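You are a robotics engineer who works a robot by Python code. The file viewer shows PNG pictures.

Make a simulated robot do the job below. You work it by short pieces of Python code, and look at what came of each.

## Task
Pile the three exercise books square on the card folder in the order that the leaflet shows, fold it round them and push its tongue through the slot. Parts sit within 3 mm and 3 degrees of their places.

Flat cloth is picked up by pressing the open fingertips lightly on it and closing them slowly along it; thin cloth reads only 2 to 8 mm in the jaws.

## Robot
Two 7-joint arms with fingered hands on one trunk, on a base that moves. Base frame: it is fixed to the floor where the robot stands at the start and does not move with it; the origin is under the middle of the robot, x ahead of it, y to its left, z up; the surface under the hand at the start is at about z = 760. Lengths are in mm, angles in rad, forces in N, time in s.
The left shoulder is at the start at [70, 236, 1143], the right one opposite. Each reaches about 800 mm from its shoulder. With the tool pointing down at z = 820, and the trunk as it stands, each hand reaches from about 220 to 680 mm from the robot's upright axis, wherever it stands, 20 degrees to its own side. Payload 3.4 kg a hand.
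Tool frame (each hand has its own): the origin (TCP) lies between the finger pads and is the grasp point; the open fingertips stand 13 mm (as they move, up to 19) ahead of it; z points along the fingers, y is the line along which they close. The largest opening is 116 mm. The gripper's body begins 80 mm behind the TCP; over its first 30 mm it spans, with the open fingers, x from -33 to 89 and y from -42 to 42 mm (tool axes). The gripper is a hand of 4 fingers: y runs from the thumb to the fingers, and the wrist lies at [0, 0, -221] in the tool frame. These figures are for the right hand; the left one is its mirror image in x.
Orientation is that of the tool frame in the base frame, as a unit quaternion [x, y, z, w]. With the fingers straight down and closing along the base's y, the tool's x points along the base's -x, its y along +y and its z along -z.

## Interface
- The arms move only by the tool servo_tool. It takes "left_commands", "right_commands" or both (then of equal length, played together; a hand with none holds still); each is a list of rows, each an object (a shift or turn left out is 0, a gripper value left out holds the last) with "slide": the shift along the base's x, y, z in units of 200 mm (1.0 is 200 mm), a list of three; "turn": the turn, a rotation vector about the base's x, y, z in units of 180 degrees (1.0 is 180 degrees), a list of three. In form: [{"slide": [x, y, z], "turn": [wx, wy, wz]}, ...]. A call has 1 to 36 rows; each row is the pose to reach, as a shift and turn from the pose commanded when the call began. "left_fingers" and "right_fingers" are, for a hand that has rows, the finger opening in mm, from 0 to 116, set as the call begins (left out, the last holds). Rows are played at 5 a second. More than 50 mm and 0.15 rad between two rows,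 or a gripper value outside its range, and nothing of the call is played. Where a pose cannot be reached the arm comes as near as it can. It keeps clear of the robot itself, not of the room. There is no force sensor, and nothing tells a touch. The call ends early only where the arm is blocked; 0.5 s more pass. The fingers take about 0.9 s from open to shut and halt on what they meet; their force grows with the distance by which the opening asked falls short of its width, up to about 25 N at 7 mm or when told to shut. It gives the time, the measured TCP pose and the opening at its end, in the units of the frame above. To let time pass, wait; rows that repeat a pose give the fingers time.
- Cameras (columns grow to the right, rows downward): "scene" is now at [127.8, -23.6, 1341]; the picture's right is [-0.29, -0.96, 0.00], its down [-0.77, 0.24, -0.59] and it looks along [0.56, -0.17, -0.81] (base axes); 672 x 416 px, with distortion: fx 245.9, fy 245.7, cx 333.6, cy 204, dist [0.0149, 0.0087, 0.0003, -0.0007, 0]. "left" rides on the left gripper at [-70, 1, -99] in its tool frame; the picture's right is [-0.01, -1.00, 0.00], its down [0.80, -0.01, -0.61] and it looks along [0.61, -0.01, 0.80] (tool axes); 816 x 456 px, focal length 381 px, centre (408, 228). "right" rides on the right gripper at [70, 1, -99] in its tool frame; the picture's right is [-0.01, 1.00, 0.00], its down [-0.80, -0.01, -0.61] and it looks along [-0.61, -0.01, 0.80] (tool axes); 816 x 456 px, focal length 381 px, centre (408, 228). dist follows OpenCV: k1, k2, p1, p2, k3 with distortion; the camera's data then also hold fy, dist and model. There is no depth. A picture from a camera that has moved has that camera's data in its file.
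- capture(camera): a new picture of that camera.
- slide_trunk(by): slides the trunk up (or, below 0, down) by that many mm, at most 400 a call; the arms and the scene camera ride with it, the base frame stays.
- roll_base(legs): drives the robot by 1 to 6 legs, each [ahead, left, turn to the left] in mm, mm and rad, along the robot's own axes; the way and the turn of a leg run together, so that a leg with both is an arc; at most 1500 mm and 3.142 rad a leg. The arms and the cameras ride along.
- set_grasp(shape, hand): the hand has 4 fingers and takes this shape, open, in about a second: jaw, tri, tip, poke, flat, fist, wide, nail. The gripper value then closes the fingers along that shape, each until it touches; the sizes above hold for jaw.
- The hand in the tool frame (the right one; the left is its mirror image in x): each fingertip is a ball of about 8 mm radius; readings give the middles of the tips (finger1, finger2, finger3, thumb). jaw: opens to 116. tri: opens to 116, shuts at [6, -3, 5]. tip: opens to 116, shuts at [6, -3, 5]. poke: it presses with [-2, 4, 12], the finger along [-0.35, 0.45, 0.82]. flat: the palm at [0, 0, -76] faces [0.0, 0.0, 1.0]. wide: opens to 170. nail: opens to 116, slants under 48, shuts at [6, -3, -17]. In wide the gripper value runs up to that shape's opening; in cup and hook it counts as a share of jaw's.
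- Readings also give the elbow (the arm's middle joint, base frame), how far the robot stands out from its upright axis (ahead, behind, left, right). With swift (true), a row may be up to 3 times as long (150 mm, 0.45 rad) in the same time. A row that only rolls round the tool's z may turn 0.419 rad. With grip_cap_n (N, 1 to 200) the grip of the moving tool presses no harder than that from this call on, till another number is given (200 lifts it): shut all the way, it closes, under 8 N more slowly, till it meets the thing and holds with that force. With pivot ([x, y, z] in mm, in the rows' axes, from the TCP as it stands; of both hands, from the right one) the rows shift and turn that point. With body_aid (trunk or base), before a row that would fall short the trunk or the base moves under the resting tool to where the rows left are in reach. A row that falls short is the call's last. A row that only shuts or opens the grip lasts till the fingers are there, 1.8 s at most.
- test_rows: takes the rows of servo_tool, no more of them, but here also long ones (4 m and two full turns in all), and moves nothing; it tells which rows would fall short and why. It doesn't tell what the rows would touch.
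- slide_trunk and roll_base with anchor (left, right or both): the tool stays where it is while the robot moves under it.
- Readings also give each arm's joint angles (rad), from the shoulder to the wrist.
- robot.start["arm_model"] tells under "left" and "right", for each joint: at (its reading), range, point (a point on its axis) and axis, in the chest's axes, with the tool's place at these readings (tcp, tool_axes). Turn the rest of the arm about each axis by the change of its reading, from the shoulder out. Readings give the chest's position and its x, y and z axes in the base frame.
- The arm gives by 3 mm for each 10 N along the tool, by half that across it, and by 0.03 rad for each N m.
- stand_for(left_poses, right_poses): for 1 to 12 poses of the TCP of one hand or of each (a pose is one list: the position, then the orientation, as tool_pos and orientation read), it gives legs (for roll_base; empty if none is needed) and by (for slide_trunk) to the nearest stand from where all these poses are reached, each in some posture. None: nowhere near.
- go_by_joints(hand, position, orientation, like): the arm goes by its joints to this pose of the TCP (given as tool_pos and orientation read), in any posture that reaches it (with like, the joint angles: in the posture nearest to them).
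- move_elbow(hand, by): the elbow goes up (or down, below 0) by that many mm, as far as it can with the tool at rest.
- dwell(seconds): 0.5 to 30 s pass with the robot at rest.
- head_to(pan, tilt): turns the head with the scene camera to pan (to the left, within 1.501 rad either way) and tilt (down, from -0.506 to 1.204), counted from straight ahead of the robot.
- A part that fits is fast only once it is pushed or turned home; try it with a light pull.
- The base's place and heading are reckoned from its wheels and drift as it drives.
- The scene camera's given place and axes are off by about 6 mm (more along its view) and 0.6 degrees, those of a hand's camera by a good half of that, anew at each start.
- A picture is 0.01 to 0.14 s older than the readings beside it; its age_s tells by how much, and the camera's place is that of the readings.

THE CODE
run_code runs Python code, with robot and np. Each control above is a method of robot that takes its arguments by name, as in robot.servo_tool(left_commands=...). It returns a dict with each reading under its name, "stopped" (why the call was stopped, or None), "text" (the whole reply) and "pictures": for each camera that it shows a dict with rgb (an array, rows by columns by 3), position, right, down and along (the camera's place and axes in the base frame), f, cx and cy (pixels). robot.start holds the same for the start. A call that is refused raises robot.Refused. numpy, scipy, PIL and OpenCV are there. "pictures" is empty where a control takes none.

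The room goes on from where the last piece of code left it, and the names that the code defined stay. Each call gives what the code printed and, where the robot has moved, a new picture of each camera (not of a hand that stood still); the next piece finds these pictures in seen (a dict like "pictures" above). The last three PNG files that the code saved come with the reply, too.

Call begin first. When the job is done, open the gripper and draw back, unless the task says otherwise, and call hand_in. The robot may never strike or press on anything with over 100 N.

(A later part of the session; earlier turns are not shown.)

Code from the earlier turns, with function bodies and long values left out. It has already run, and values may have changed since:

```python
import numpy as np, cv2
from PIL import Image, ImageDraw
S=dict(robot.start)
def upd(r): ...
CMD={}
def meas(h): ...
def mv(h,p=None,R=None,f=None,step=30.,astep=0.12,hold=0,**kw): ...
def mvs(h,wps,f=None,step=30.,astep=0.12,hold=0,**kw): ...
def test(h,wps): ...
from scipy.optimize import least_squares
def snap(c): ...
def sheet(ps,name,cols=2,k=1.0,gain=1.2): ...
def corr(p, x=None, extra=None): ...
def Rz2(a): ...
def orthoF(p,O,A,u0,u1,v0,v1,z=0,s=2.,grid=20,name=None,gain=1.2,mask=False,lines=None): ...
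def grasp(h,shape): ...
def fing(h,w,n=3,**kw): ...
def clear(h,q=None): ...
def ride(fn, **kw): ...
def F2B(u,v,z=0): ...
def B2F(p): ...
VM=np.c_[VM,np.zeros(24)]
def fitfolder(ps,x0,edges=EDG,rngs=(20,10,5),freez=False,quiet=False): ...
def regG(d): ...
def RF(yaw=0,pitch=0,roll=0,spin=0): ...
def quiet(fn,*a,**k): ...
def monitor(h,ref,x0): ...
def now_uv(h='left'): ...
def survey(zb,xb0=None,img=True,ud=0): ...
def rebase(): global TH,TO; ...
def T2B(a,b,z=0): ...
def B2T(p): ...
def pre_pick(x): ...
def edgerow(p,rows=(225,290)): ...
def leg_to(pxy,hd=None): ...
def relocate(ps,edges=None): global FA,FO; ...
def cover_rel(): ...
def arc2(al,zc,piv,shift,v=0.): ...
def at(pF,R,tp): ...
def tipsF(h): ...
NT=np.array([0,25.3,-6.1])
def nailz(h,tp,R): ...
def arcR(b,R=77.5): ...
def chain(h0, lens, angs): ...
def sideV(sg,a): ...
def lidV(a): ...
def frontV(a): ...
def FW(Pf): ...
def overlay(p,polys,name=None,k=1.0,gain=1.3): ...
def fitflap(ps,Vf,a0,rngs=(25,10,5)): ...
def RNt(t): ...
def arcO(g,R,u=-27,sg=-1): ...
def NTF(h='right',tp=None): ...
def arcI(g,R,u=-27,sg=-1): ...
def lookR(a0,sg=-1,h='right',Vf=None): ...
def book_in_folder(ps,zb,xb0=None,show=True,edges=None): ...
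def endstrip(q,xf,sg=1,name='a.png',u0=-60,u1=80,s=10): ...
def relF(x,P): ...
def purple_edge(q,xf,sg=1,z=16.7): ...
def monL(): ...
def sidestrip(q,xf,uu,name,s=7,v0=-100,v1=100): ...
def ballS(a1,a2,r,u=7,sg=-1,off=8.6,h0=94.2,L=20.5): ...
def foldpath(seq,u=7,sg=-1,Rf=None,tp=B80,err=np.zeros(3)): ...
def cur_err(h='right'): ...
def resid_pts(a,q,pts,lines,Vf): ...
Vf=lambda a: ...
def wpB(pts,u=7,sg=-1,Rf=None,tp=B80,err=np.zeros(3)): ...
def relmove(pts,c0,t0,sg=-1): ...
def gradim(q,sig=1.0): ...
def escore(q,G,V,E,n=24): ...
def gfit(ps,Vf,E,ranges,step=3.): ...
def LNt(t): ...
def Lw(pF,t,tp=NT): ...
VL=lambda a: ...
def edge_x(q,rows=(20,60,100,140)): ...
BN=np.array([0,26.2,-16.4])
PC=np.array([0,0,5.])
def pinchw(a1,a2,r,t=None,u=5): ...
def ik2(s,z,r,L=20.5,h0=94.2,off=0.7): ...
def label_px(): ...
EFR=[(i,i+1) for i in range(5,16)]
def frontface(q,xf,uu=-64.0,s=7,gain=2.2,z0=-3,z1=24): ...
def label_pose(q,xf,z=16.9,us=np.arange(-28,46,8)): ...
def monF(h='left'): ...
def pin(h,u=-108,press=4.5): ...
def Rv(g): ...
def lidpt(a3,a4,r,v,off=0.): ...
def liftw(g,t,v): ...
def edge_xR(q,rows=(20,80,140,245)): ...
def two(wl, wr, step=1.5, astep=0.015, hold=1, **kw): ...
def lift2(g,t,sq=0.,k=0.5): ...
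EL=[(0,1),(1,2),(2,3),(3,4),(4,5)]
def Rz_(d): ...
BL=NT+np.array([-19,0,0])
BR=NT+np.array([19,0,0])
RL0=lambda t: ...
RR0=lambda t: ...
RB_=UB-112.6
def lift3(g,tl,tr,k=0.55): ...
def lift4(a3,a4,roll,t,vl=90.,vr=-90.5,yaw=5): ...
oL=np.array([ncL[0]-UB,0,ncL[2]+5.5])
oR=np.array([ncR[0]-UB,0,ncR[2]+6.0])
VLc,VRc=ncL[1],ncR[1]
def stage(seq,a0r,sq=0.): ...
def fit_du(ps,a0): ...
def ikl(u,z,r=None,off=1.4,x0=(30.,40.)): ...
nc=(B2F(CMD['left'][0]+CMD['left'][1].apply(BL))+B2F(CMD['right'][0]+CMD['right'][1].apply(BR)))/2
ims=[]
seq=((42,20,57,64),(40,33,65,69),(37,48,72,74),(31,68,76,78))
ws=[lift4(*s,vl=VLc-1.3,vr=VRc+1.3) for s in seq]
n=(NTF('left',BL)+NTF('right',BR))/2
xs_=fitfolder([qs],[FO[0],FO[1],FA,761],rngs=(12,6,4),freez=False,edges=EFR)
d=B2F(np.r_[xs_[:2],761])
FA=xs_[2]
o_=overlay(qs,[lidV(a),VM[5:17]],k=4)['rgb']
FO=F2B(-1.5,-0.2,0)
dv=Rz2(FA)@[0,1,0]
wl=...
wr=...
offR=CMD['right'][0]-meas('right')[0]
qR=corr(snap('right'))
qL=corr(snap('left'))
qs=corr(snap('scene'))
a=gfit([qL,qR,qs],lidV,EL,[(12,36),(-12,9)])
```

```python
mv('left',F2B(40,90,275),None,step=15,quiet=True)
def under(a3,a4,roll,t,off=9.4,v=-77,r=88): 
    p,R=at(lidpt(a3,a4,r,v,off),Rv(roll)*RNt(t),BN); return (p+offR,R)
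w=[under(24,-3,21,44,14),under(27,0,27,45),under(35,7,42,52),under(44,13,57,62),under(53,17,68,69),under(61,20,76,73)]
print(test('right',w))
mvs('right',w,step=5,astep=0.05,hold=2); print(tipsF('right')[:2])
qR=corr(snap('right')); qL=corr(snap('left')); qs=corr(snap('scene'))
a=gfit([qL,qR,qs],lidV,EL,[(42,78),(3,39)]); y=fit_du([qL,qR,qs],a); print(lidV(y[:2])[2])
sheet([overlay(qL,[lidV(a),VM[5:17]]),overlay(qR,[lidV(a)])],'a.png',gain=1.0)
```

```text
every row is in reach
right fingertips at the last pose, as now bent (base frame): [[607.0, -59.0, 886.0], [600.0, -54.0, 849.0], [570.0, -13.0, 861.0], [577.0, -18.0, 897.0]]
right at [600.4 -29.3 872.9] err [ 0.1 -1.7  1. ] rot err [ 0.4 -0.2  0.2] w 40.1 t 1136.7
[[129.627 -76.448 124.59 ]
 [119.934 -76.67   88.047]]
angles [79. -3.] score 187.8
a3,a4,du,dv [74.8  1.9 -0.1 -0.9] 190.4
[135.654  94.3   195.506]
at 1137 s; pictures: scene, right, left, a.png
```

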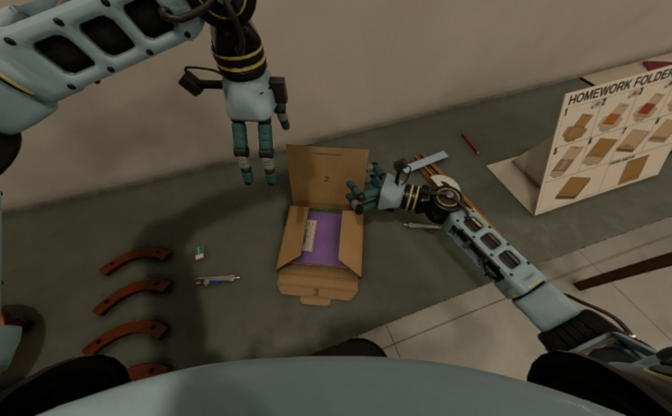

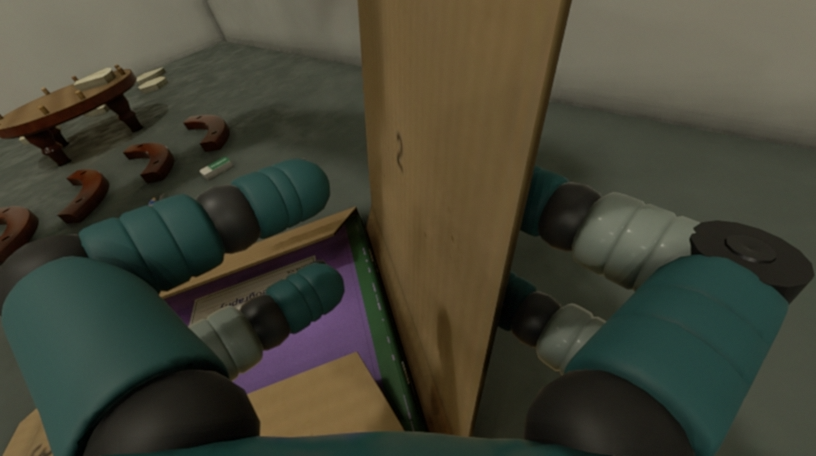

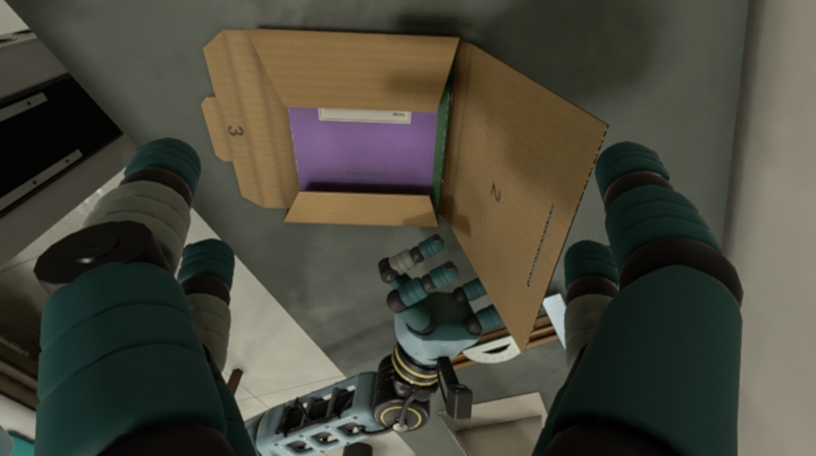

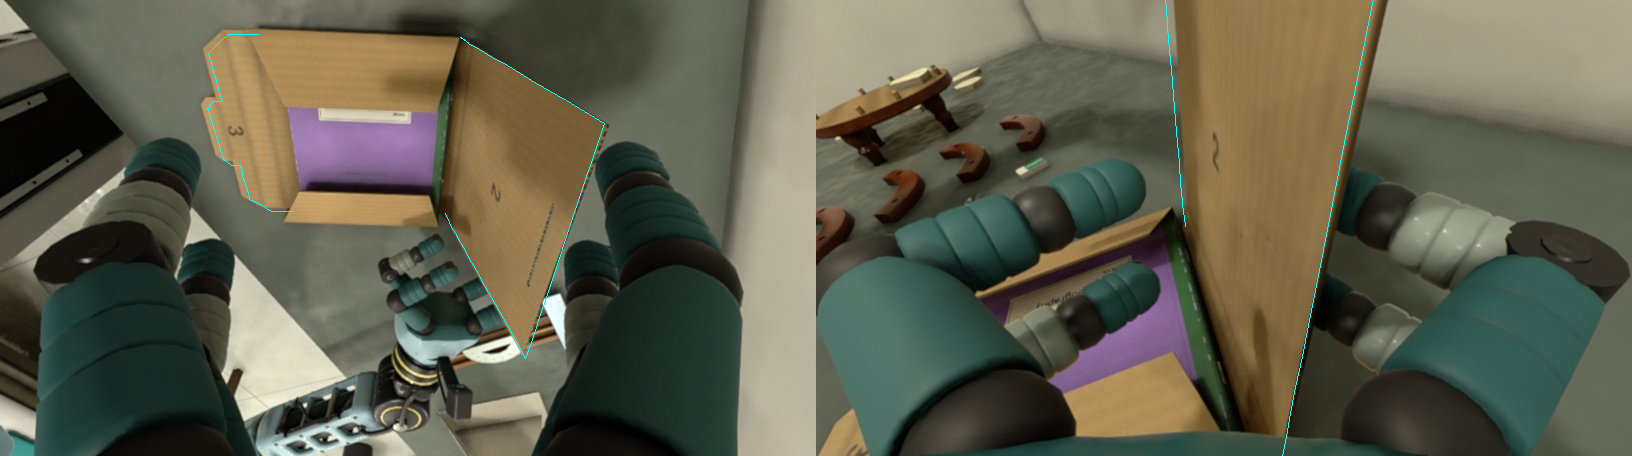

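```python
xl=fitfolder([qL],[FO[0],FO[1],FA,761],rngs=(15,8,4),freez=False,edges=EFR); xs_=fitfolder([qs],[FO[0],FO[1],FA,761],rngs=(12,6,4),freez=False,edges=EFR)
x2=fitfolder([qL,qs],xl,rngs=(8,4),freez=False,edges=EFR); print(B2F(np.r_[x2[:2],761]),np.degrees(x2[2]-FA))
FO=np.array([x2[0],x2[1],761.]); FA=x2[2]; dv=Rz2(FA)@[0,1,0]
a=gfit([qL,qR,qs],lidV,EL,[(54,84),(-6,24)]); aLid=a.copy(); print(lidV(a)[2])
offL=np.zeros(3)
def lp(a3,a4,r,tilt=None,v=8): 
    p,R=at(lidpt(a3,a4,r,v,0.7),Rv((a3+a4-90) if tilt is None else tilt)*RF(90),PC); return (p+offL,R)
w=[lp(*a,235,0),lp(*a,200)]
print(test('left',w+[lp(*a,147),lp(40,55,147),lp(20,115,147),lp(90,62,147)]))
mvs('left',w,f=50,step=15,astep=0.1,hold=2)
qL=corr(snap('left')); overlay(qL,[lidV(a)],'a.png')
```

```text
folder [545.729  80.128] -38.56 761.0 [0.13] [43]
folder [546.51   78.966] -38.69 761.0 [0.09] [14]
folder [545.807  80.121] -38.54 761.0 [0.18, 0.58] [43, 14]
[-5.943  0.634  0.   ] -1.6383772689670488
angles [60.7 15. ] score 215.3
[144.044  94.3   192.555]
left hand would fall short: row 6 (row 6: the arm would meet the robot's body; short by 13.0 mm and 0.07 rad; the last pose is in reach with the trunk moved by 50.0 mm; with body_aid the robot looks for a place from which the rows are in reach)
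left fingertips at the last pose, as now bent (base frame): [[506.0, 144.0, 795.0], [482.0, 115.0, 795.0], [532.0, 76.0, 913.0], [554.0, 107.0, 912.0]]
left at [669.8  -8.2 979. ] err [ 0.4 -0.1 -1.4] rot err [0.1 0.1 0.2] w 50.0 t 1140.9
at 1141 s; pictures: scene, left, a.png
```

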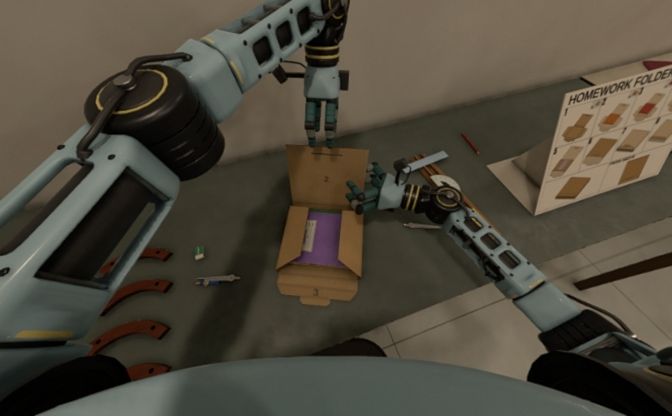

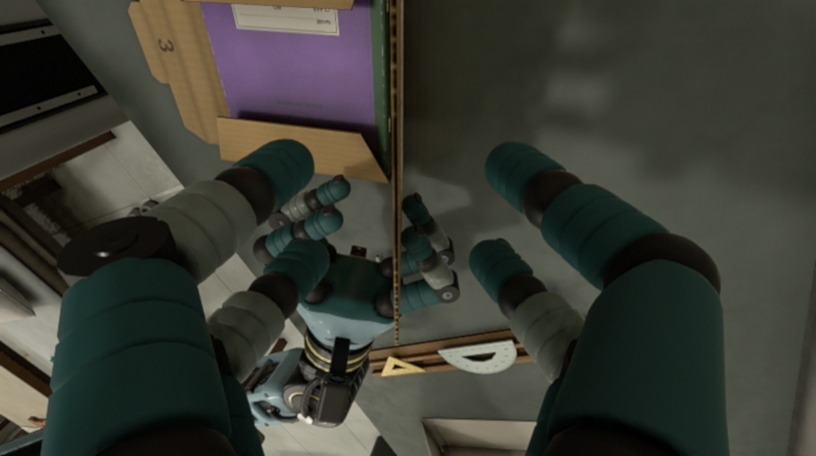

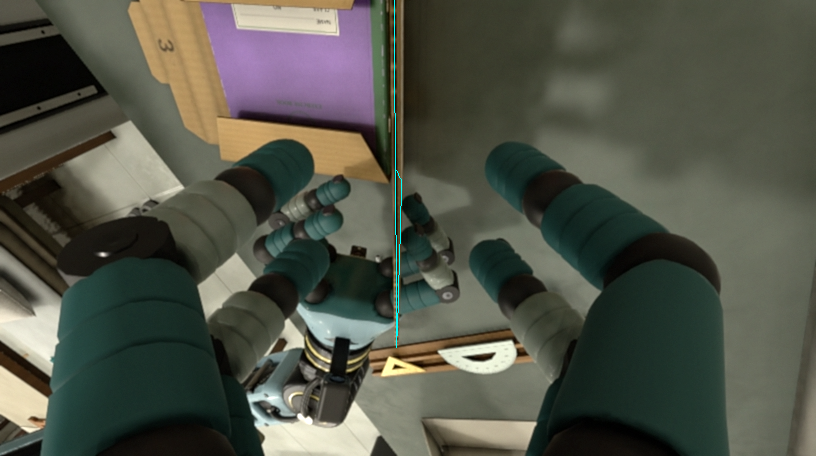

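```python
offL=CMD['left'][0]-meas('left')[0]
mvs('left',[lp(*aLid,147)],step=8,hold=1,quiet=True)
fing('left',12,n=2); fing('left',0,n=4,grip_cap_n=20)
tl=tipsF('left').mean(0); print(tl,lidpt(*aLid,147,8,0.7))
e=np.array([np.cos(np.radians(aLid.sum())),0,np.sin(np.radians(aLid.sum()))]); rP=(tl-lidpt(*aLid,0,8,0.7))@e; print('r',rP)
nr=Rz2(FA)@np.array([np.sin(np.radians(76)),0,-np.cos(np.radians(76))])
mvs('right',[(CMD['right'][0]+nr*5,None),(CMD['right'][0]+nr*5-dv*70,None)],step=8,quiet=True)
grasp('right','jaw')
w=[(F2B(85,-185,80),Rv(70)*RNt(70))]; print(test('right',w)); mvs('right',w,step=10,astep=0.08,quiet=True)
seq=((55,28),(47,43),(38,58),(30,74))
mvs('left',[lp(a3,a4,147) for a3,a4 in seq],step=3,astep=0.025,hold=2); tl=tipsF('left').mean(0); print(tl,ikl(tl[0],tl[2],rP,0.7))
qR=corr(snap('right')); qL=corr(snap('left')); qs=corr(snap('scene'))
a=ikl(tl[0],tl[2],rP,0.7)
sheet([overlay(qL,[lidV(a),VM[5:17]]),overlay(qR,[lidV(a),VM[5:17]])],'a.png',gain=1.0)
```

```text
12 -> 12.4 [[-18.6, 15.5, 5.0], [19.2, 14.8, 5.3], [19.5, -14.2, 4.3], [-18.6, -15.2, 5.2]] [658.8, -0.8, 929.0]
0 -> 0.1 [[-18.5, 5.0, 3.8], [19.0, 5.6, 4.2], [19.2, -5.8, 4.0], [-18.6, -7.0, 4.6]] [658.9, -0.9, 929.2]
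[138.426   6.815 164.046] [137.295   8.    163.214]
r 148.0856951833625
jaw 114.5 [[19.7, 63.5, 5.0], [-19.7, 63.7, 5.2], [-18.8, -63.8, 4.9], [18.8, -63.9, 5.5]] [561.4, -84.6, 870.5]
every row is in reach
right fingertips at the last pose, as now bent (base frame): [[538.0, -170.0, 838.0], [528.0, -162.0, 802.0], [466.0, -58.0, 844.0], [477.0, -66.0, 879.0]]
left at [607.7  40.7 925.2] err [ 0.  -0.1  3.1] rot err [0.  0.1 0.1] w 0.1 t 1158.3
[ 74.709   7.507 160.509] [41.5 61.2]
at 1158 s; pictures: scene, right, left, a.png
```

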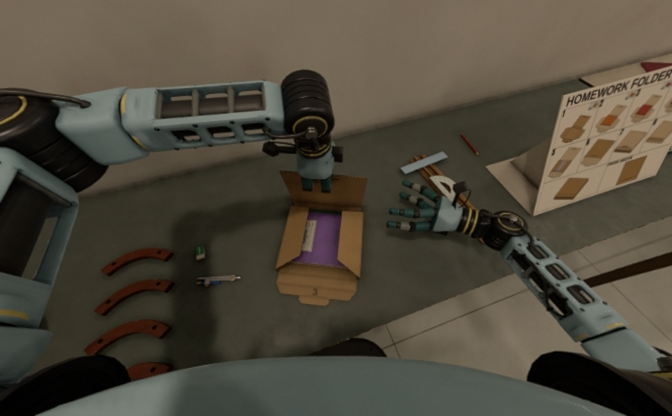

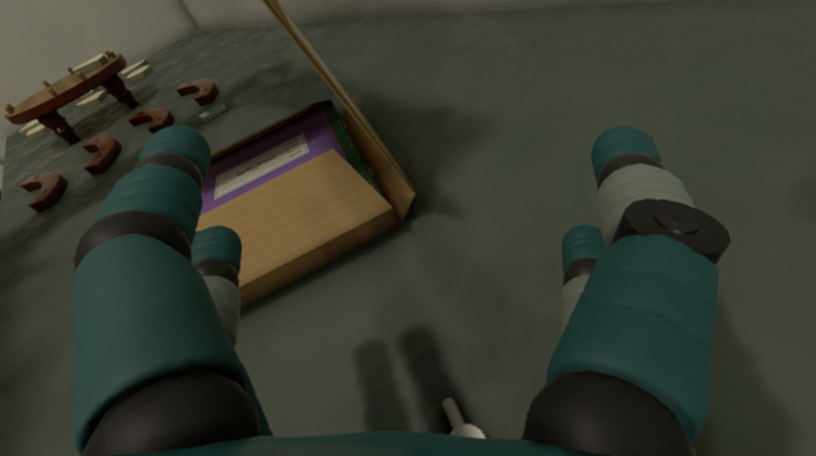

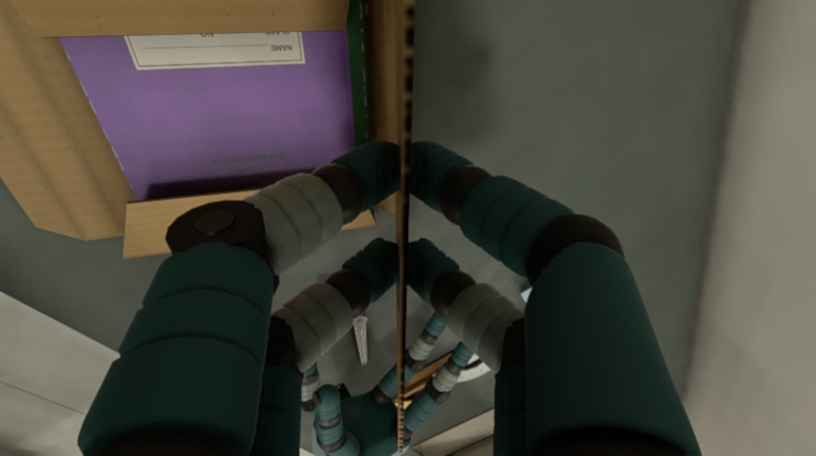

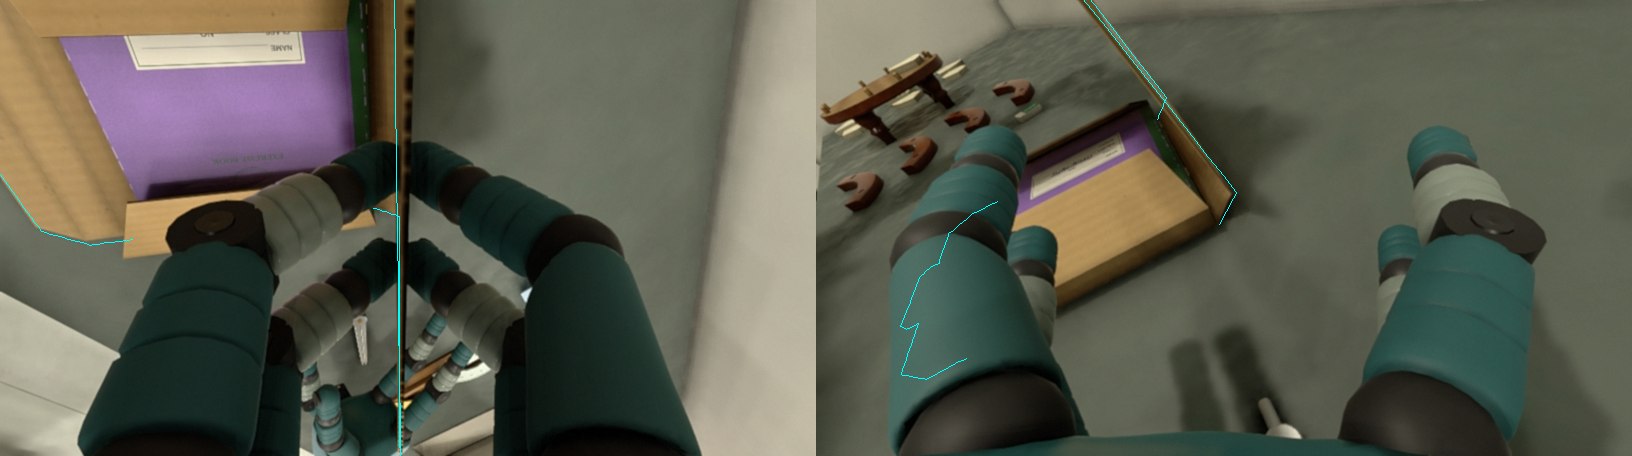

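```python
def lpc(a3,a4,dr=-3,tilt=None): return lp(a3,a4,147+dr,tilt)
seq=((28,78),(24,90),(21,101),(20,110))
w=[lpc(a3,a4) for a3,a4 in seq]; print(test('left',w))
mvs('left',w,step=3,astep=0.025,hold=2); tl=tipsF('left').mean(0)
qR=corr(snap('right')); qL=corr(snap('left')); qs=corr(snap('scene'))
xs_=fitfolder([qs],[FO[0],FO[1],FA,761],rngs=(12,6,4),freez=False,edges=EFR); d=B2F(np.r_[xs_[:2],761]); print(d)
a=ikl(tl[0],tl[2],rP,0.7,(20.,100.)); print(tl,a)
sheet([overlay(qL,[lidV(a),VM[5:17]]),overlay(qR,[lidV(a),VM[5:17]])],'a.png',gain=1.0)
Image.fromarray(np.clip(qR['rgb'][80:280,250:480]*2.0,0,255).astype(np.uint8)).resize((920,800),Image.BICUBIC).save('b.png')
```

```text
every row is in reach
left fingertips at the last pose, as now bent (base frame): [[574.0, 91.0, 878.0], [550.0, 61.0, 878.0], [557.0, 56.0, 885.0], [581.0, 85.0, 885.0]]
left at [562.7  77.2 887.7] err [-0.1  0.6  2.5] rot err [-0.3  0.5  0.1] w 0.1 t 1163.7
folder [547.623  78.256] -39.46 761.0 [0.06] [14]
[ 2.583 -0.327  0.   ]
[ 18.211   7.994 124.145] [ 21.3 107.8]
at 1164 s; pictures: scene, left, a.png, b.png
```

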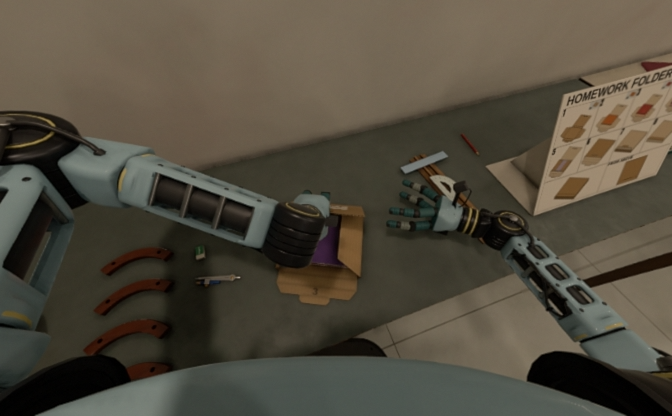

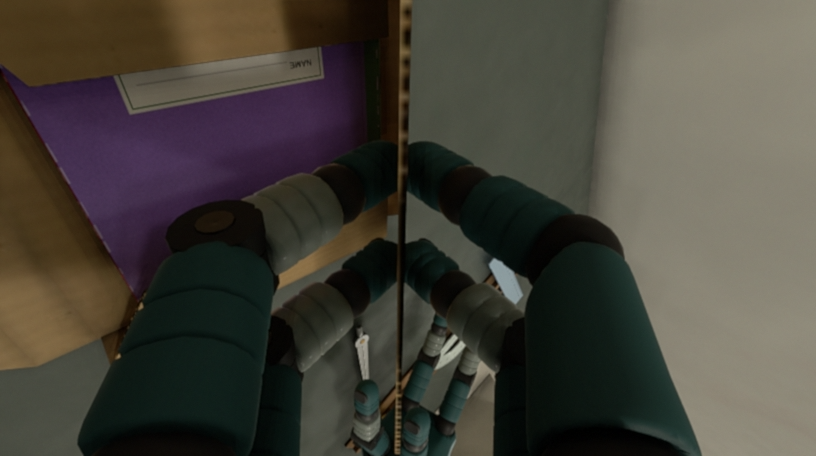

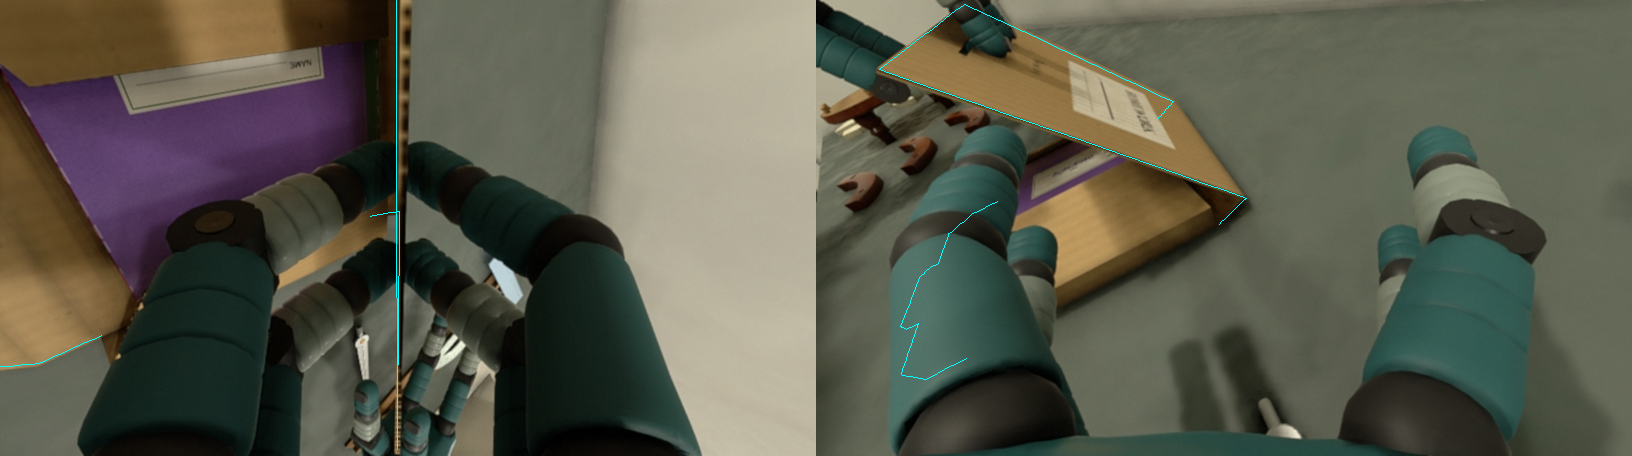

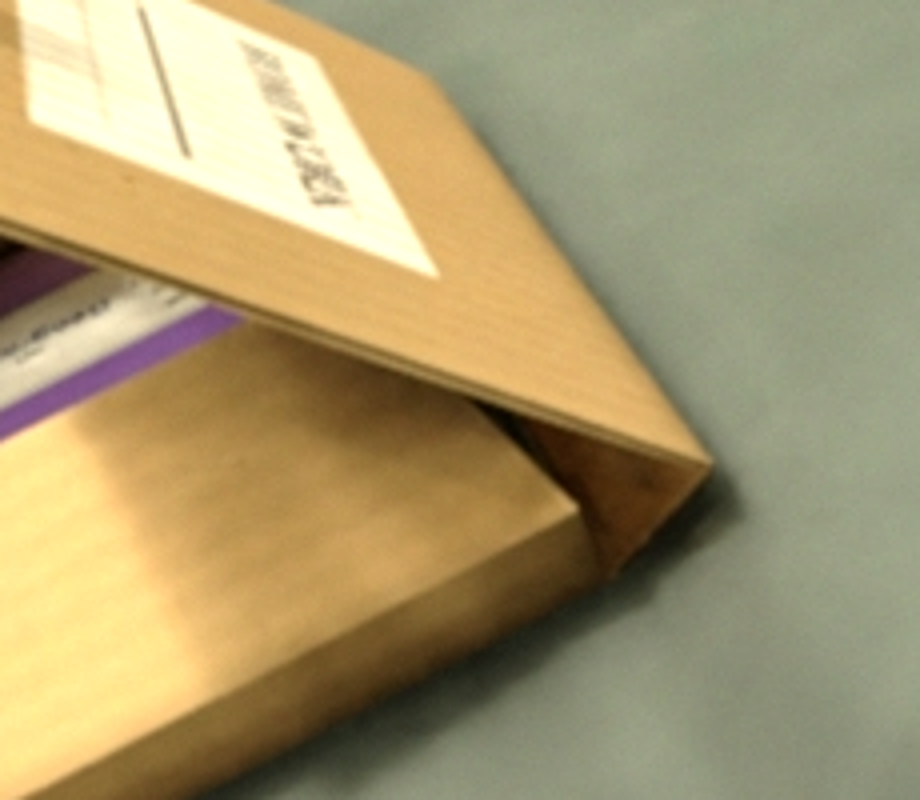

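```python
mvs('left',[lpc(20,114)],step=2,astep=0.02,hold=1,quiet=True); tl=tipsF('left').mean(0); print(ikl(tl[0],tl[2],rP,0.7,(20.,100.)))
upd(robot.dwell(seconds=5))
mvs('left',[lp(32,100,146),lp(44,87,148)],step=2,astep=0.02,hold=1,quiet=True)
fing('left',50,n=4,grip_cap_n=200)
qR=corr(snap('right')); qL=corr(snap('left')); qs=corr(snap('scene'))
a=gfit([qR],lidV,EL,[(21,66),(66,105)])
sheet([overlay(qL,[lidV(a),VM[5:17]]),overlay(qR,[lidV(a),VM[5:17]])],'a.png',gain=1.0)
```

```text
[ 15.7 117.4]
50 -> 49.4 [[-18.2, 32.9, 5.0], [18.9, 33.3, 4.5], [19.0, -32.3, 4.9], [-19.1, -33.5, 5.1]] [555.4, 80.9, 895.2]
angles [42.9 87.3] score 55.0
at 1175 s; pictures: scene, left, a.png
```

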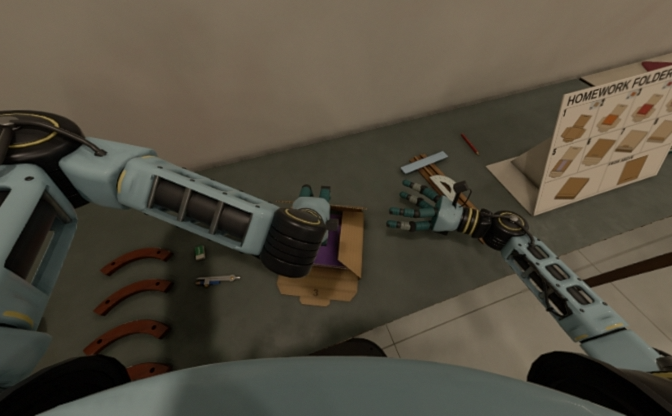

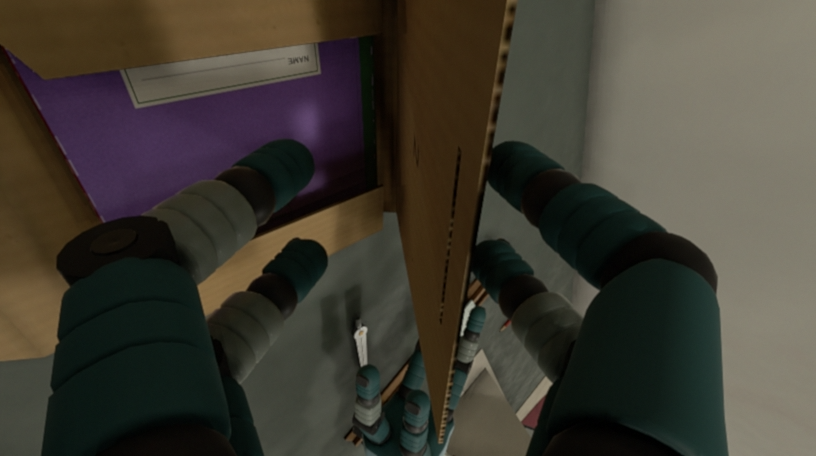

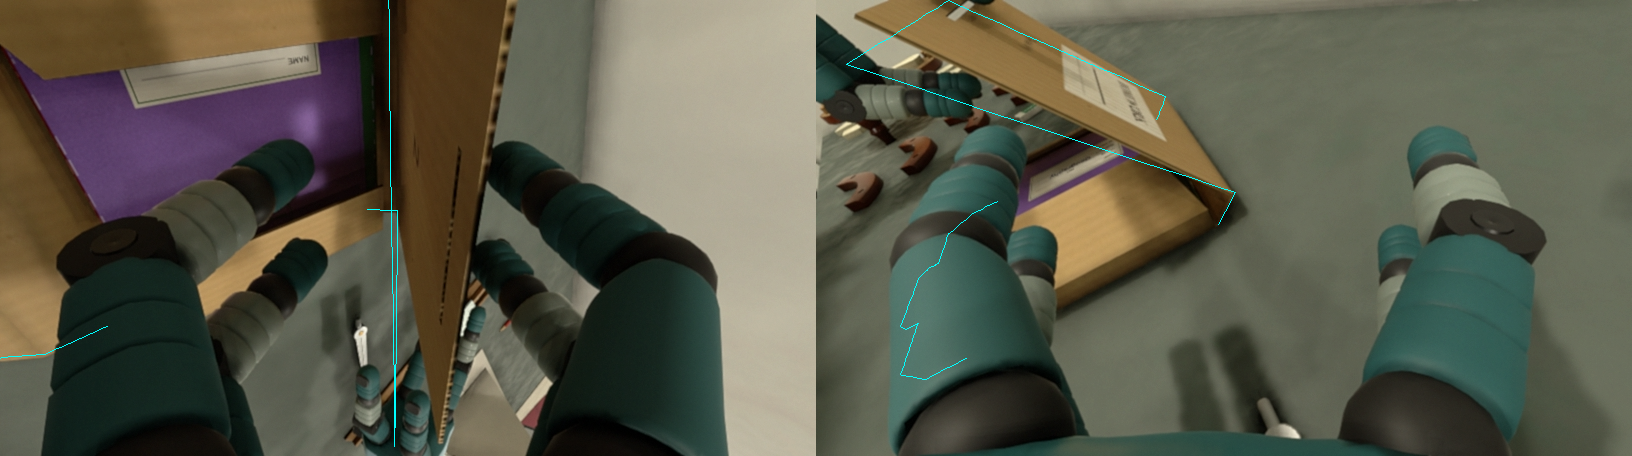

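```python
fing('left',116,n=5)
qR=corr(snap('right')); qL=corr(snap('left'))
a=gfit([qR,qL],lidV,EL,[(21,60),(57,93)])
sheet([overlay(qL,[lidV(a),VM[5:17]]),overlay(qR,[lidV(a),VM[5:17]])],'a.png',gain=1.0)
```

```text
116 -> 115.9 [[-19.3, 66.1, 5.5], [19.2, 65.9, 5.0], [19.3, -66.3, 5.6], [-18.9, -65.7, 4.4]] [555.5, 81.2, 894.8]
angles [45.1 78.8] score 100.6
at 1177 s; pictures: scene, left, a.png
```

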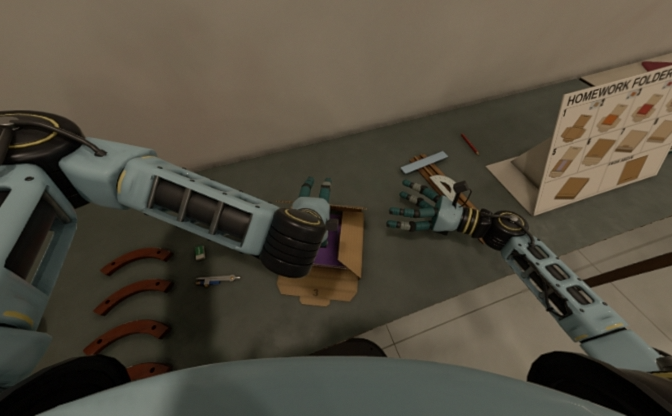

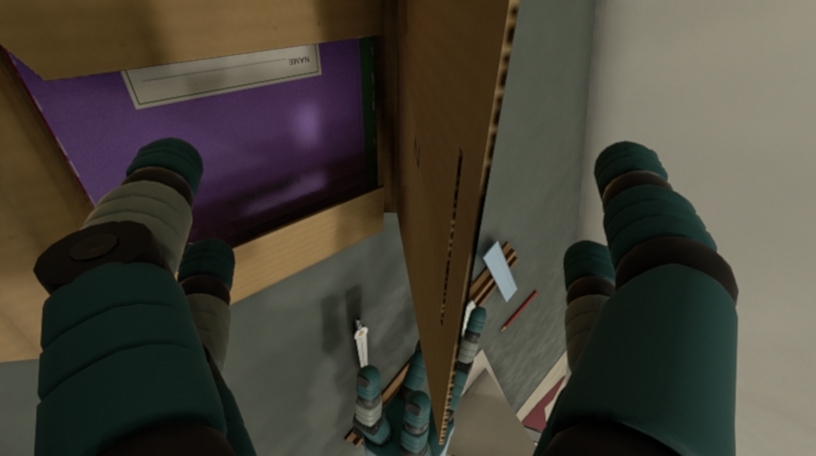

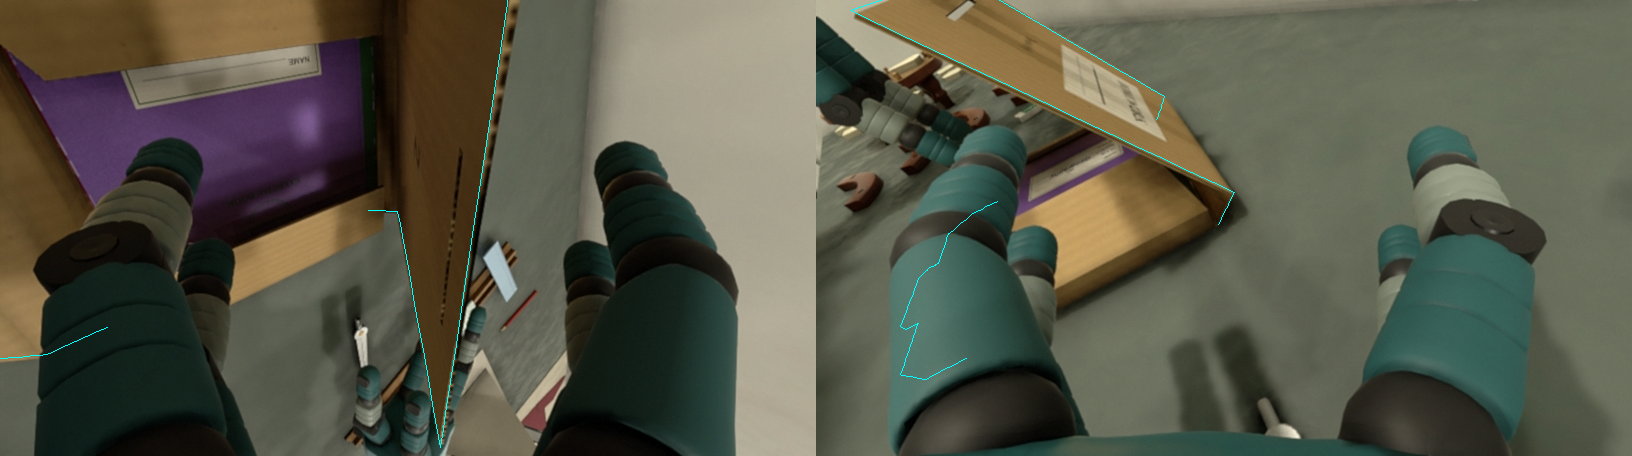

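```python
w=[lp(44,85,205,41),(F2B(20,30,235),Rv(15)*RF(90)),(F2B(120,40,230),RF(0,0,0,45)),(F2B(150,0,150),LNt(0))]
print(test('left',w)); mvs('left',w,step=15,astep=0.12,hold=1)
w=[at((40,-170,120),Rv(40)*RNt(45),NT),(F2B(-40,-170,150),RNt(5)),(F2B(-110,-130,140),RF(0,0,0,90)),(F2B(-135,-20,100),RF(0,5,0,10)),(F2B(-135,0,70),RF(0,5,0,0))]
print(test('right',w))
```

```text
every row is in reach
left fingertips at the last pose, as now bent (base frame): [[719.0, 25.0, 905.0], [689.0, 49.0, 905.0], [607.0, -55.0, 905.0], [637.0, -78.0, 905.0]]
left at [662.6 -16.  910.3] err [-0.5 -2.7 -0.7] rot err [0.1 0.1 0.1] w 115.9 t 1181.9
right hand would fall short: row 2, 7, 8, 9 (row 2: joint 4 at its end (1 is at the shoulder); short by 21.0 mm and 0.244 rad; another posture of the arm reaches the last pose; with body_aid the robot looks for a place from which the rows are in reach)
right fingertips at the last pose, as now bent (base frame): [[469.0, 229.0, 825.0], [498.0, 205.0, 828.0], [415.0, 101.0, 828.0], [386.0, 125.0, 825.0]]
at 1182 s; pictures: scene, left
```

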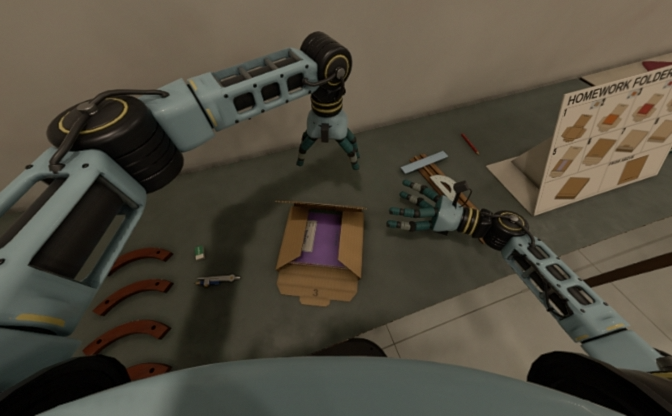

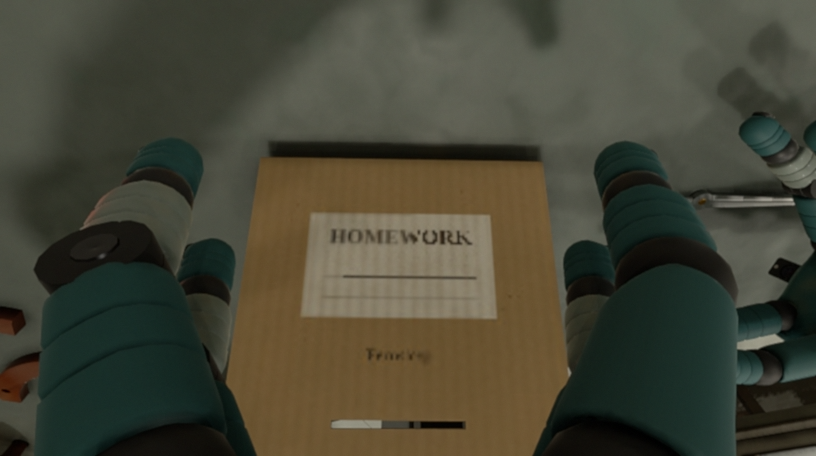

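```python
print(np.round(S['right_joint angles'],2))
w=[at((130,-170,100),Rv(50)*RNt(58),NT),at((140,-170,110),Rv(25)*RNt(38),NT),at((120,-175,120),RNt(11),NT),(F2B(0,-180,140),RNt(0)),(F2B(-100,-150,140),RF(0,0,0,90))]
print(test('right',w))
w2=w+[(F2B(-130,-30,100),RF(0,0,0,15)),(F2B(-116,0,60),RF(0,0,0,0)),(F2B(-116,0,14),RF(0,0,0,0))]; print(test('right',w2))
```

```text
[-0.14  0.77 -0.2   1.73 -0.88  0.88 -2.92]
every row is in reach
right fingertips at the last pose, as now bent (base frame): [[311.0, 53.0, 896.0], [335.0, 83.0, 896.0], [439.0, -1.0, 897.0], [415.0, -30.0, 897.0]]
right hand would fall short: row 9, 10, 11 (row 9: the arm would meet the robot's body; short by 56.0 mm and 4.992 rad; another posture of the arm reaches the last pose; with body_aid the robot looks for a place from which the rows are in reach)
right fingertips at the last pose, as now bent (base frame): [[483.0, 217.0, 770.0], [513.0, 194.0, 770.0], [429.0, 89.0, 771.0], [400.0, 114.0, 771.0]]
at 1182 s; pictures: scene
```

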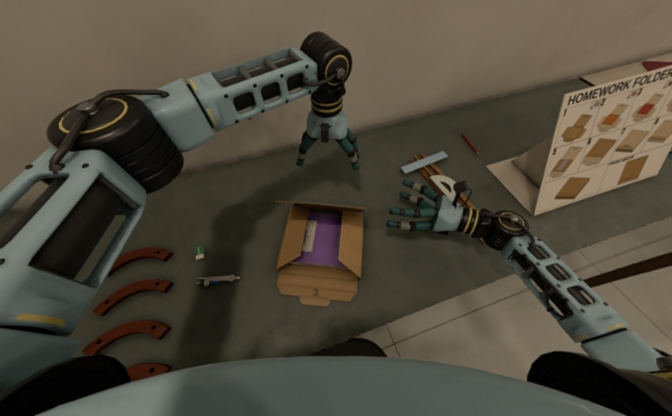

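```python
mvs('right',w[:4],step=18,astep=0.12,quiet=True)
ride(robot.slide_trunk,by=55)
d=Rz2(FA)@[-75,0,0]; rx=S['robot x, y, heading']
ride(robot.roll_base,legs=[leg_to([rx[0]+d[0],rx[1]+d[1]])])
print(B2F(meas('left')[0]),B2F(meas('right')[0]))
w=[(F2B(-100,-150,160),RF(0,0,0,90)),(F2B(-135,-30,100),RF(0,0,0,15)),(F2B(-135,0,70),RF(0,0,0,0))]
print(test('right',w+[(F2B(-116,0,14),RF(0,0,0,0))]))
print(test('left',[(F2B(140,0,150),LNt(0)),(F2B(140,0,17),Rv(5)*LNt(0))]))
```

```text
base [205.4   267.5    -0.573] [134.336 294.149   0.   ] chest 1193.7 meas-cmd [array([ 0.2, -2.9, -1.1]), array([1.6, 1.9, 1.6])]
base [147.1   315.1    -0.574] [ 67.402 328.565   0.   ] chest 1193.2 meas-cmd [array([-1.6, -1.4, -0.3]), array([0.7, 1.9, 2.1])]
[ 74.39  -1.75 203.2 ] [ -76.021 -177.576  195.6  ]
every row is in reach
right fingertips at the last pose, as now bent (base frame): [[483.0, 218.0, 773.0], [512.0, 193.0, 772.0], [429.0, 89.0, 773.0], [400.0, 114.0, 773.0]]
left hand would fall short: row 1, 2 (row 1: the arm is stretched; short by 6.0 mm and 0.0 rad; the last pose is in reach with the trunk moved by -100.0 mm; with body_aid the robot looks for a place from which the rows are in reach)
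left fingertips at the last pose, as now bent (base frame): [[710.0, 31.0, 775.0], [681.0, 54.0, 772.0], [599.0, -50.0, 773.0], [629.0, -73.0, 775.0]]
at 1190 s; pictures: scene, right, left
```

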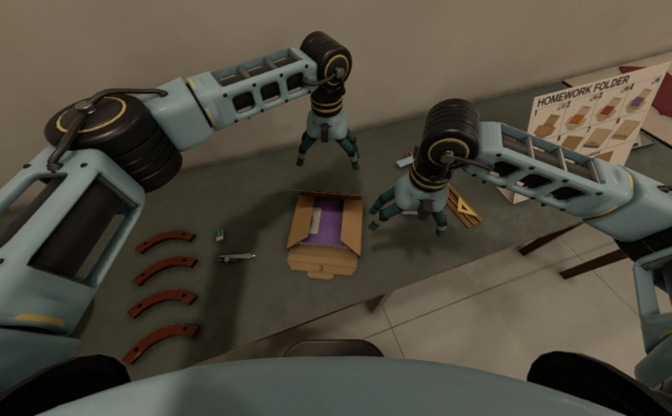

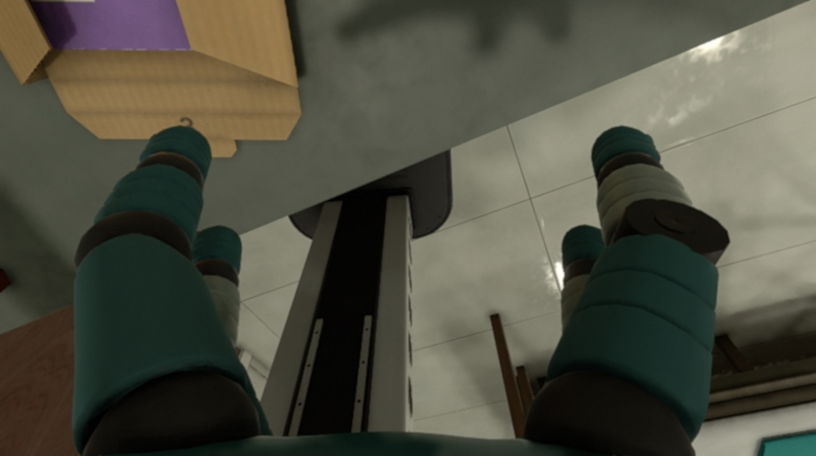

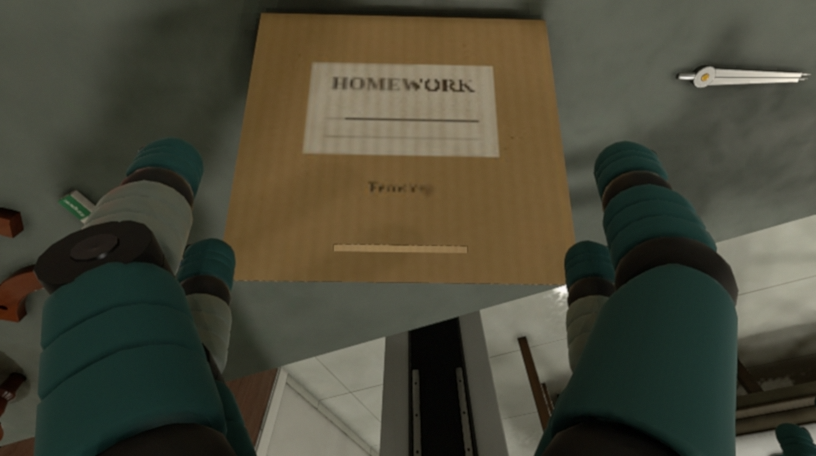

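```python
qL=corr(snap('left'))
mvs('right',w,step=18,astep=0.14,hold=2,quiet=True)
qR=corr(snap('right')); qs=corr(snap('scene'))
xr=fitfolder([qR],[FO[0],FO[1],FA,761],rngs=(25,12,6,4),freez=True,edges=EFR); xs_=fitfolder([qs],xr,rngs=(12,6,4),freez=False,edges=EFR)
FO=np.array([xr[0],xr[1],761.]); FA=xr[2]; dv=Rz2(FA)@[0,1,0]; du=Rz2(FA)@[1,0,0]
print(label_pose(qR,xr,us=np.arange(-28,22,8)))
# homography of the lid from its four corners
src=np.array([(261.5,13.5),(547.5,19),(579,286),(220,281)],np.float32); dst=np.array([(94.3,0),(-94.3,0),(-94.3,177.1),(94.3,177.1)],np.float32)
Hh=cv2.getPerspectiveTransform(src,dst); print(cv2.perspectiveTransform(np.array([[(334.5,244.5),(466.5,246.5),(467,253),(334,251)]],np.float32),Hh))
Image.fromarray(np.clip(qL['rgb'][0:300,200:600]*1.6,0,255).astype(np.uint8)).resize((1200,900),Image.BICUBIC).save('a.png')
Image.fromarray(frontface(qR,xr)).save('b.png')
orthoF(qR,np.array([xr[0],xr[1],xr[3]]),FA,-160,-55,-100,100,z=0,s=7,grid=10,name='c.png',gain=1.6)
```

```text
folder [543.829  79.596] -39.11 762.05 [0.21] [100]
folder [545.871  79.267] -38.64 762.05 [0.06] [8]
(-0.6, -0.19)
[[[ 35.831 156.42 ]
  [-35.58  156.455]
  [-35.732 160.075]
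  [ 35.856 160.039]]]
at 1196 s; pictures: scene, right, a.png, b.png, c.png
```

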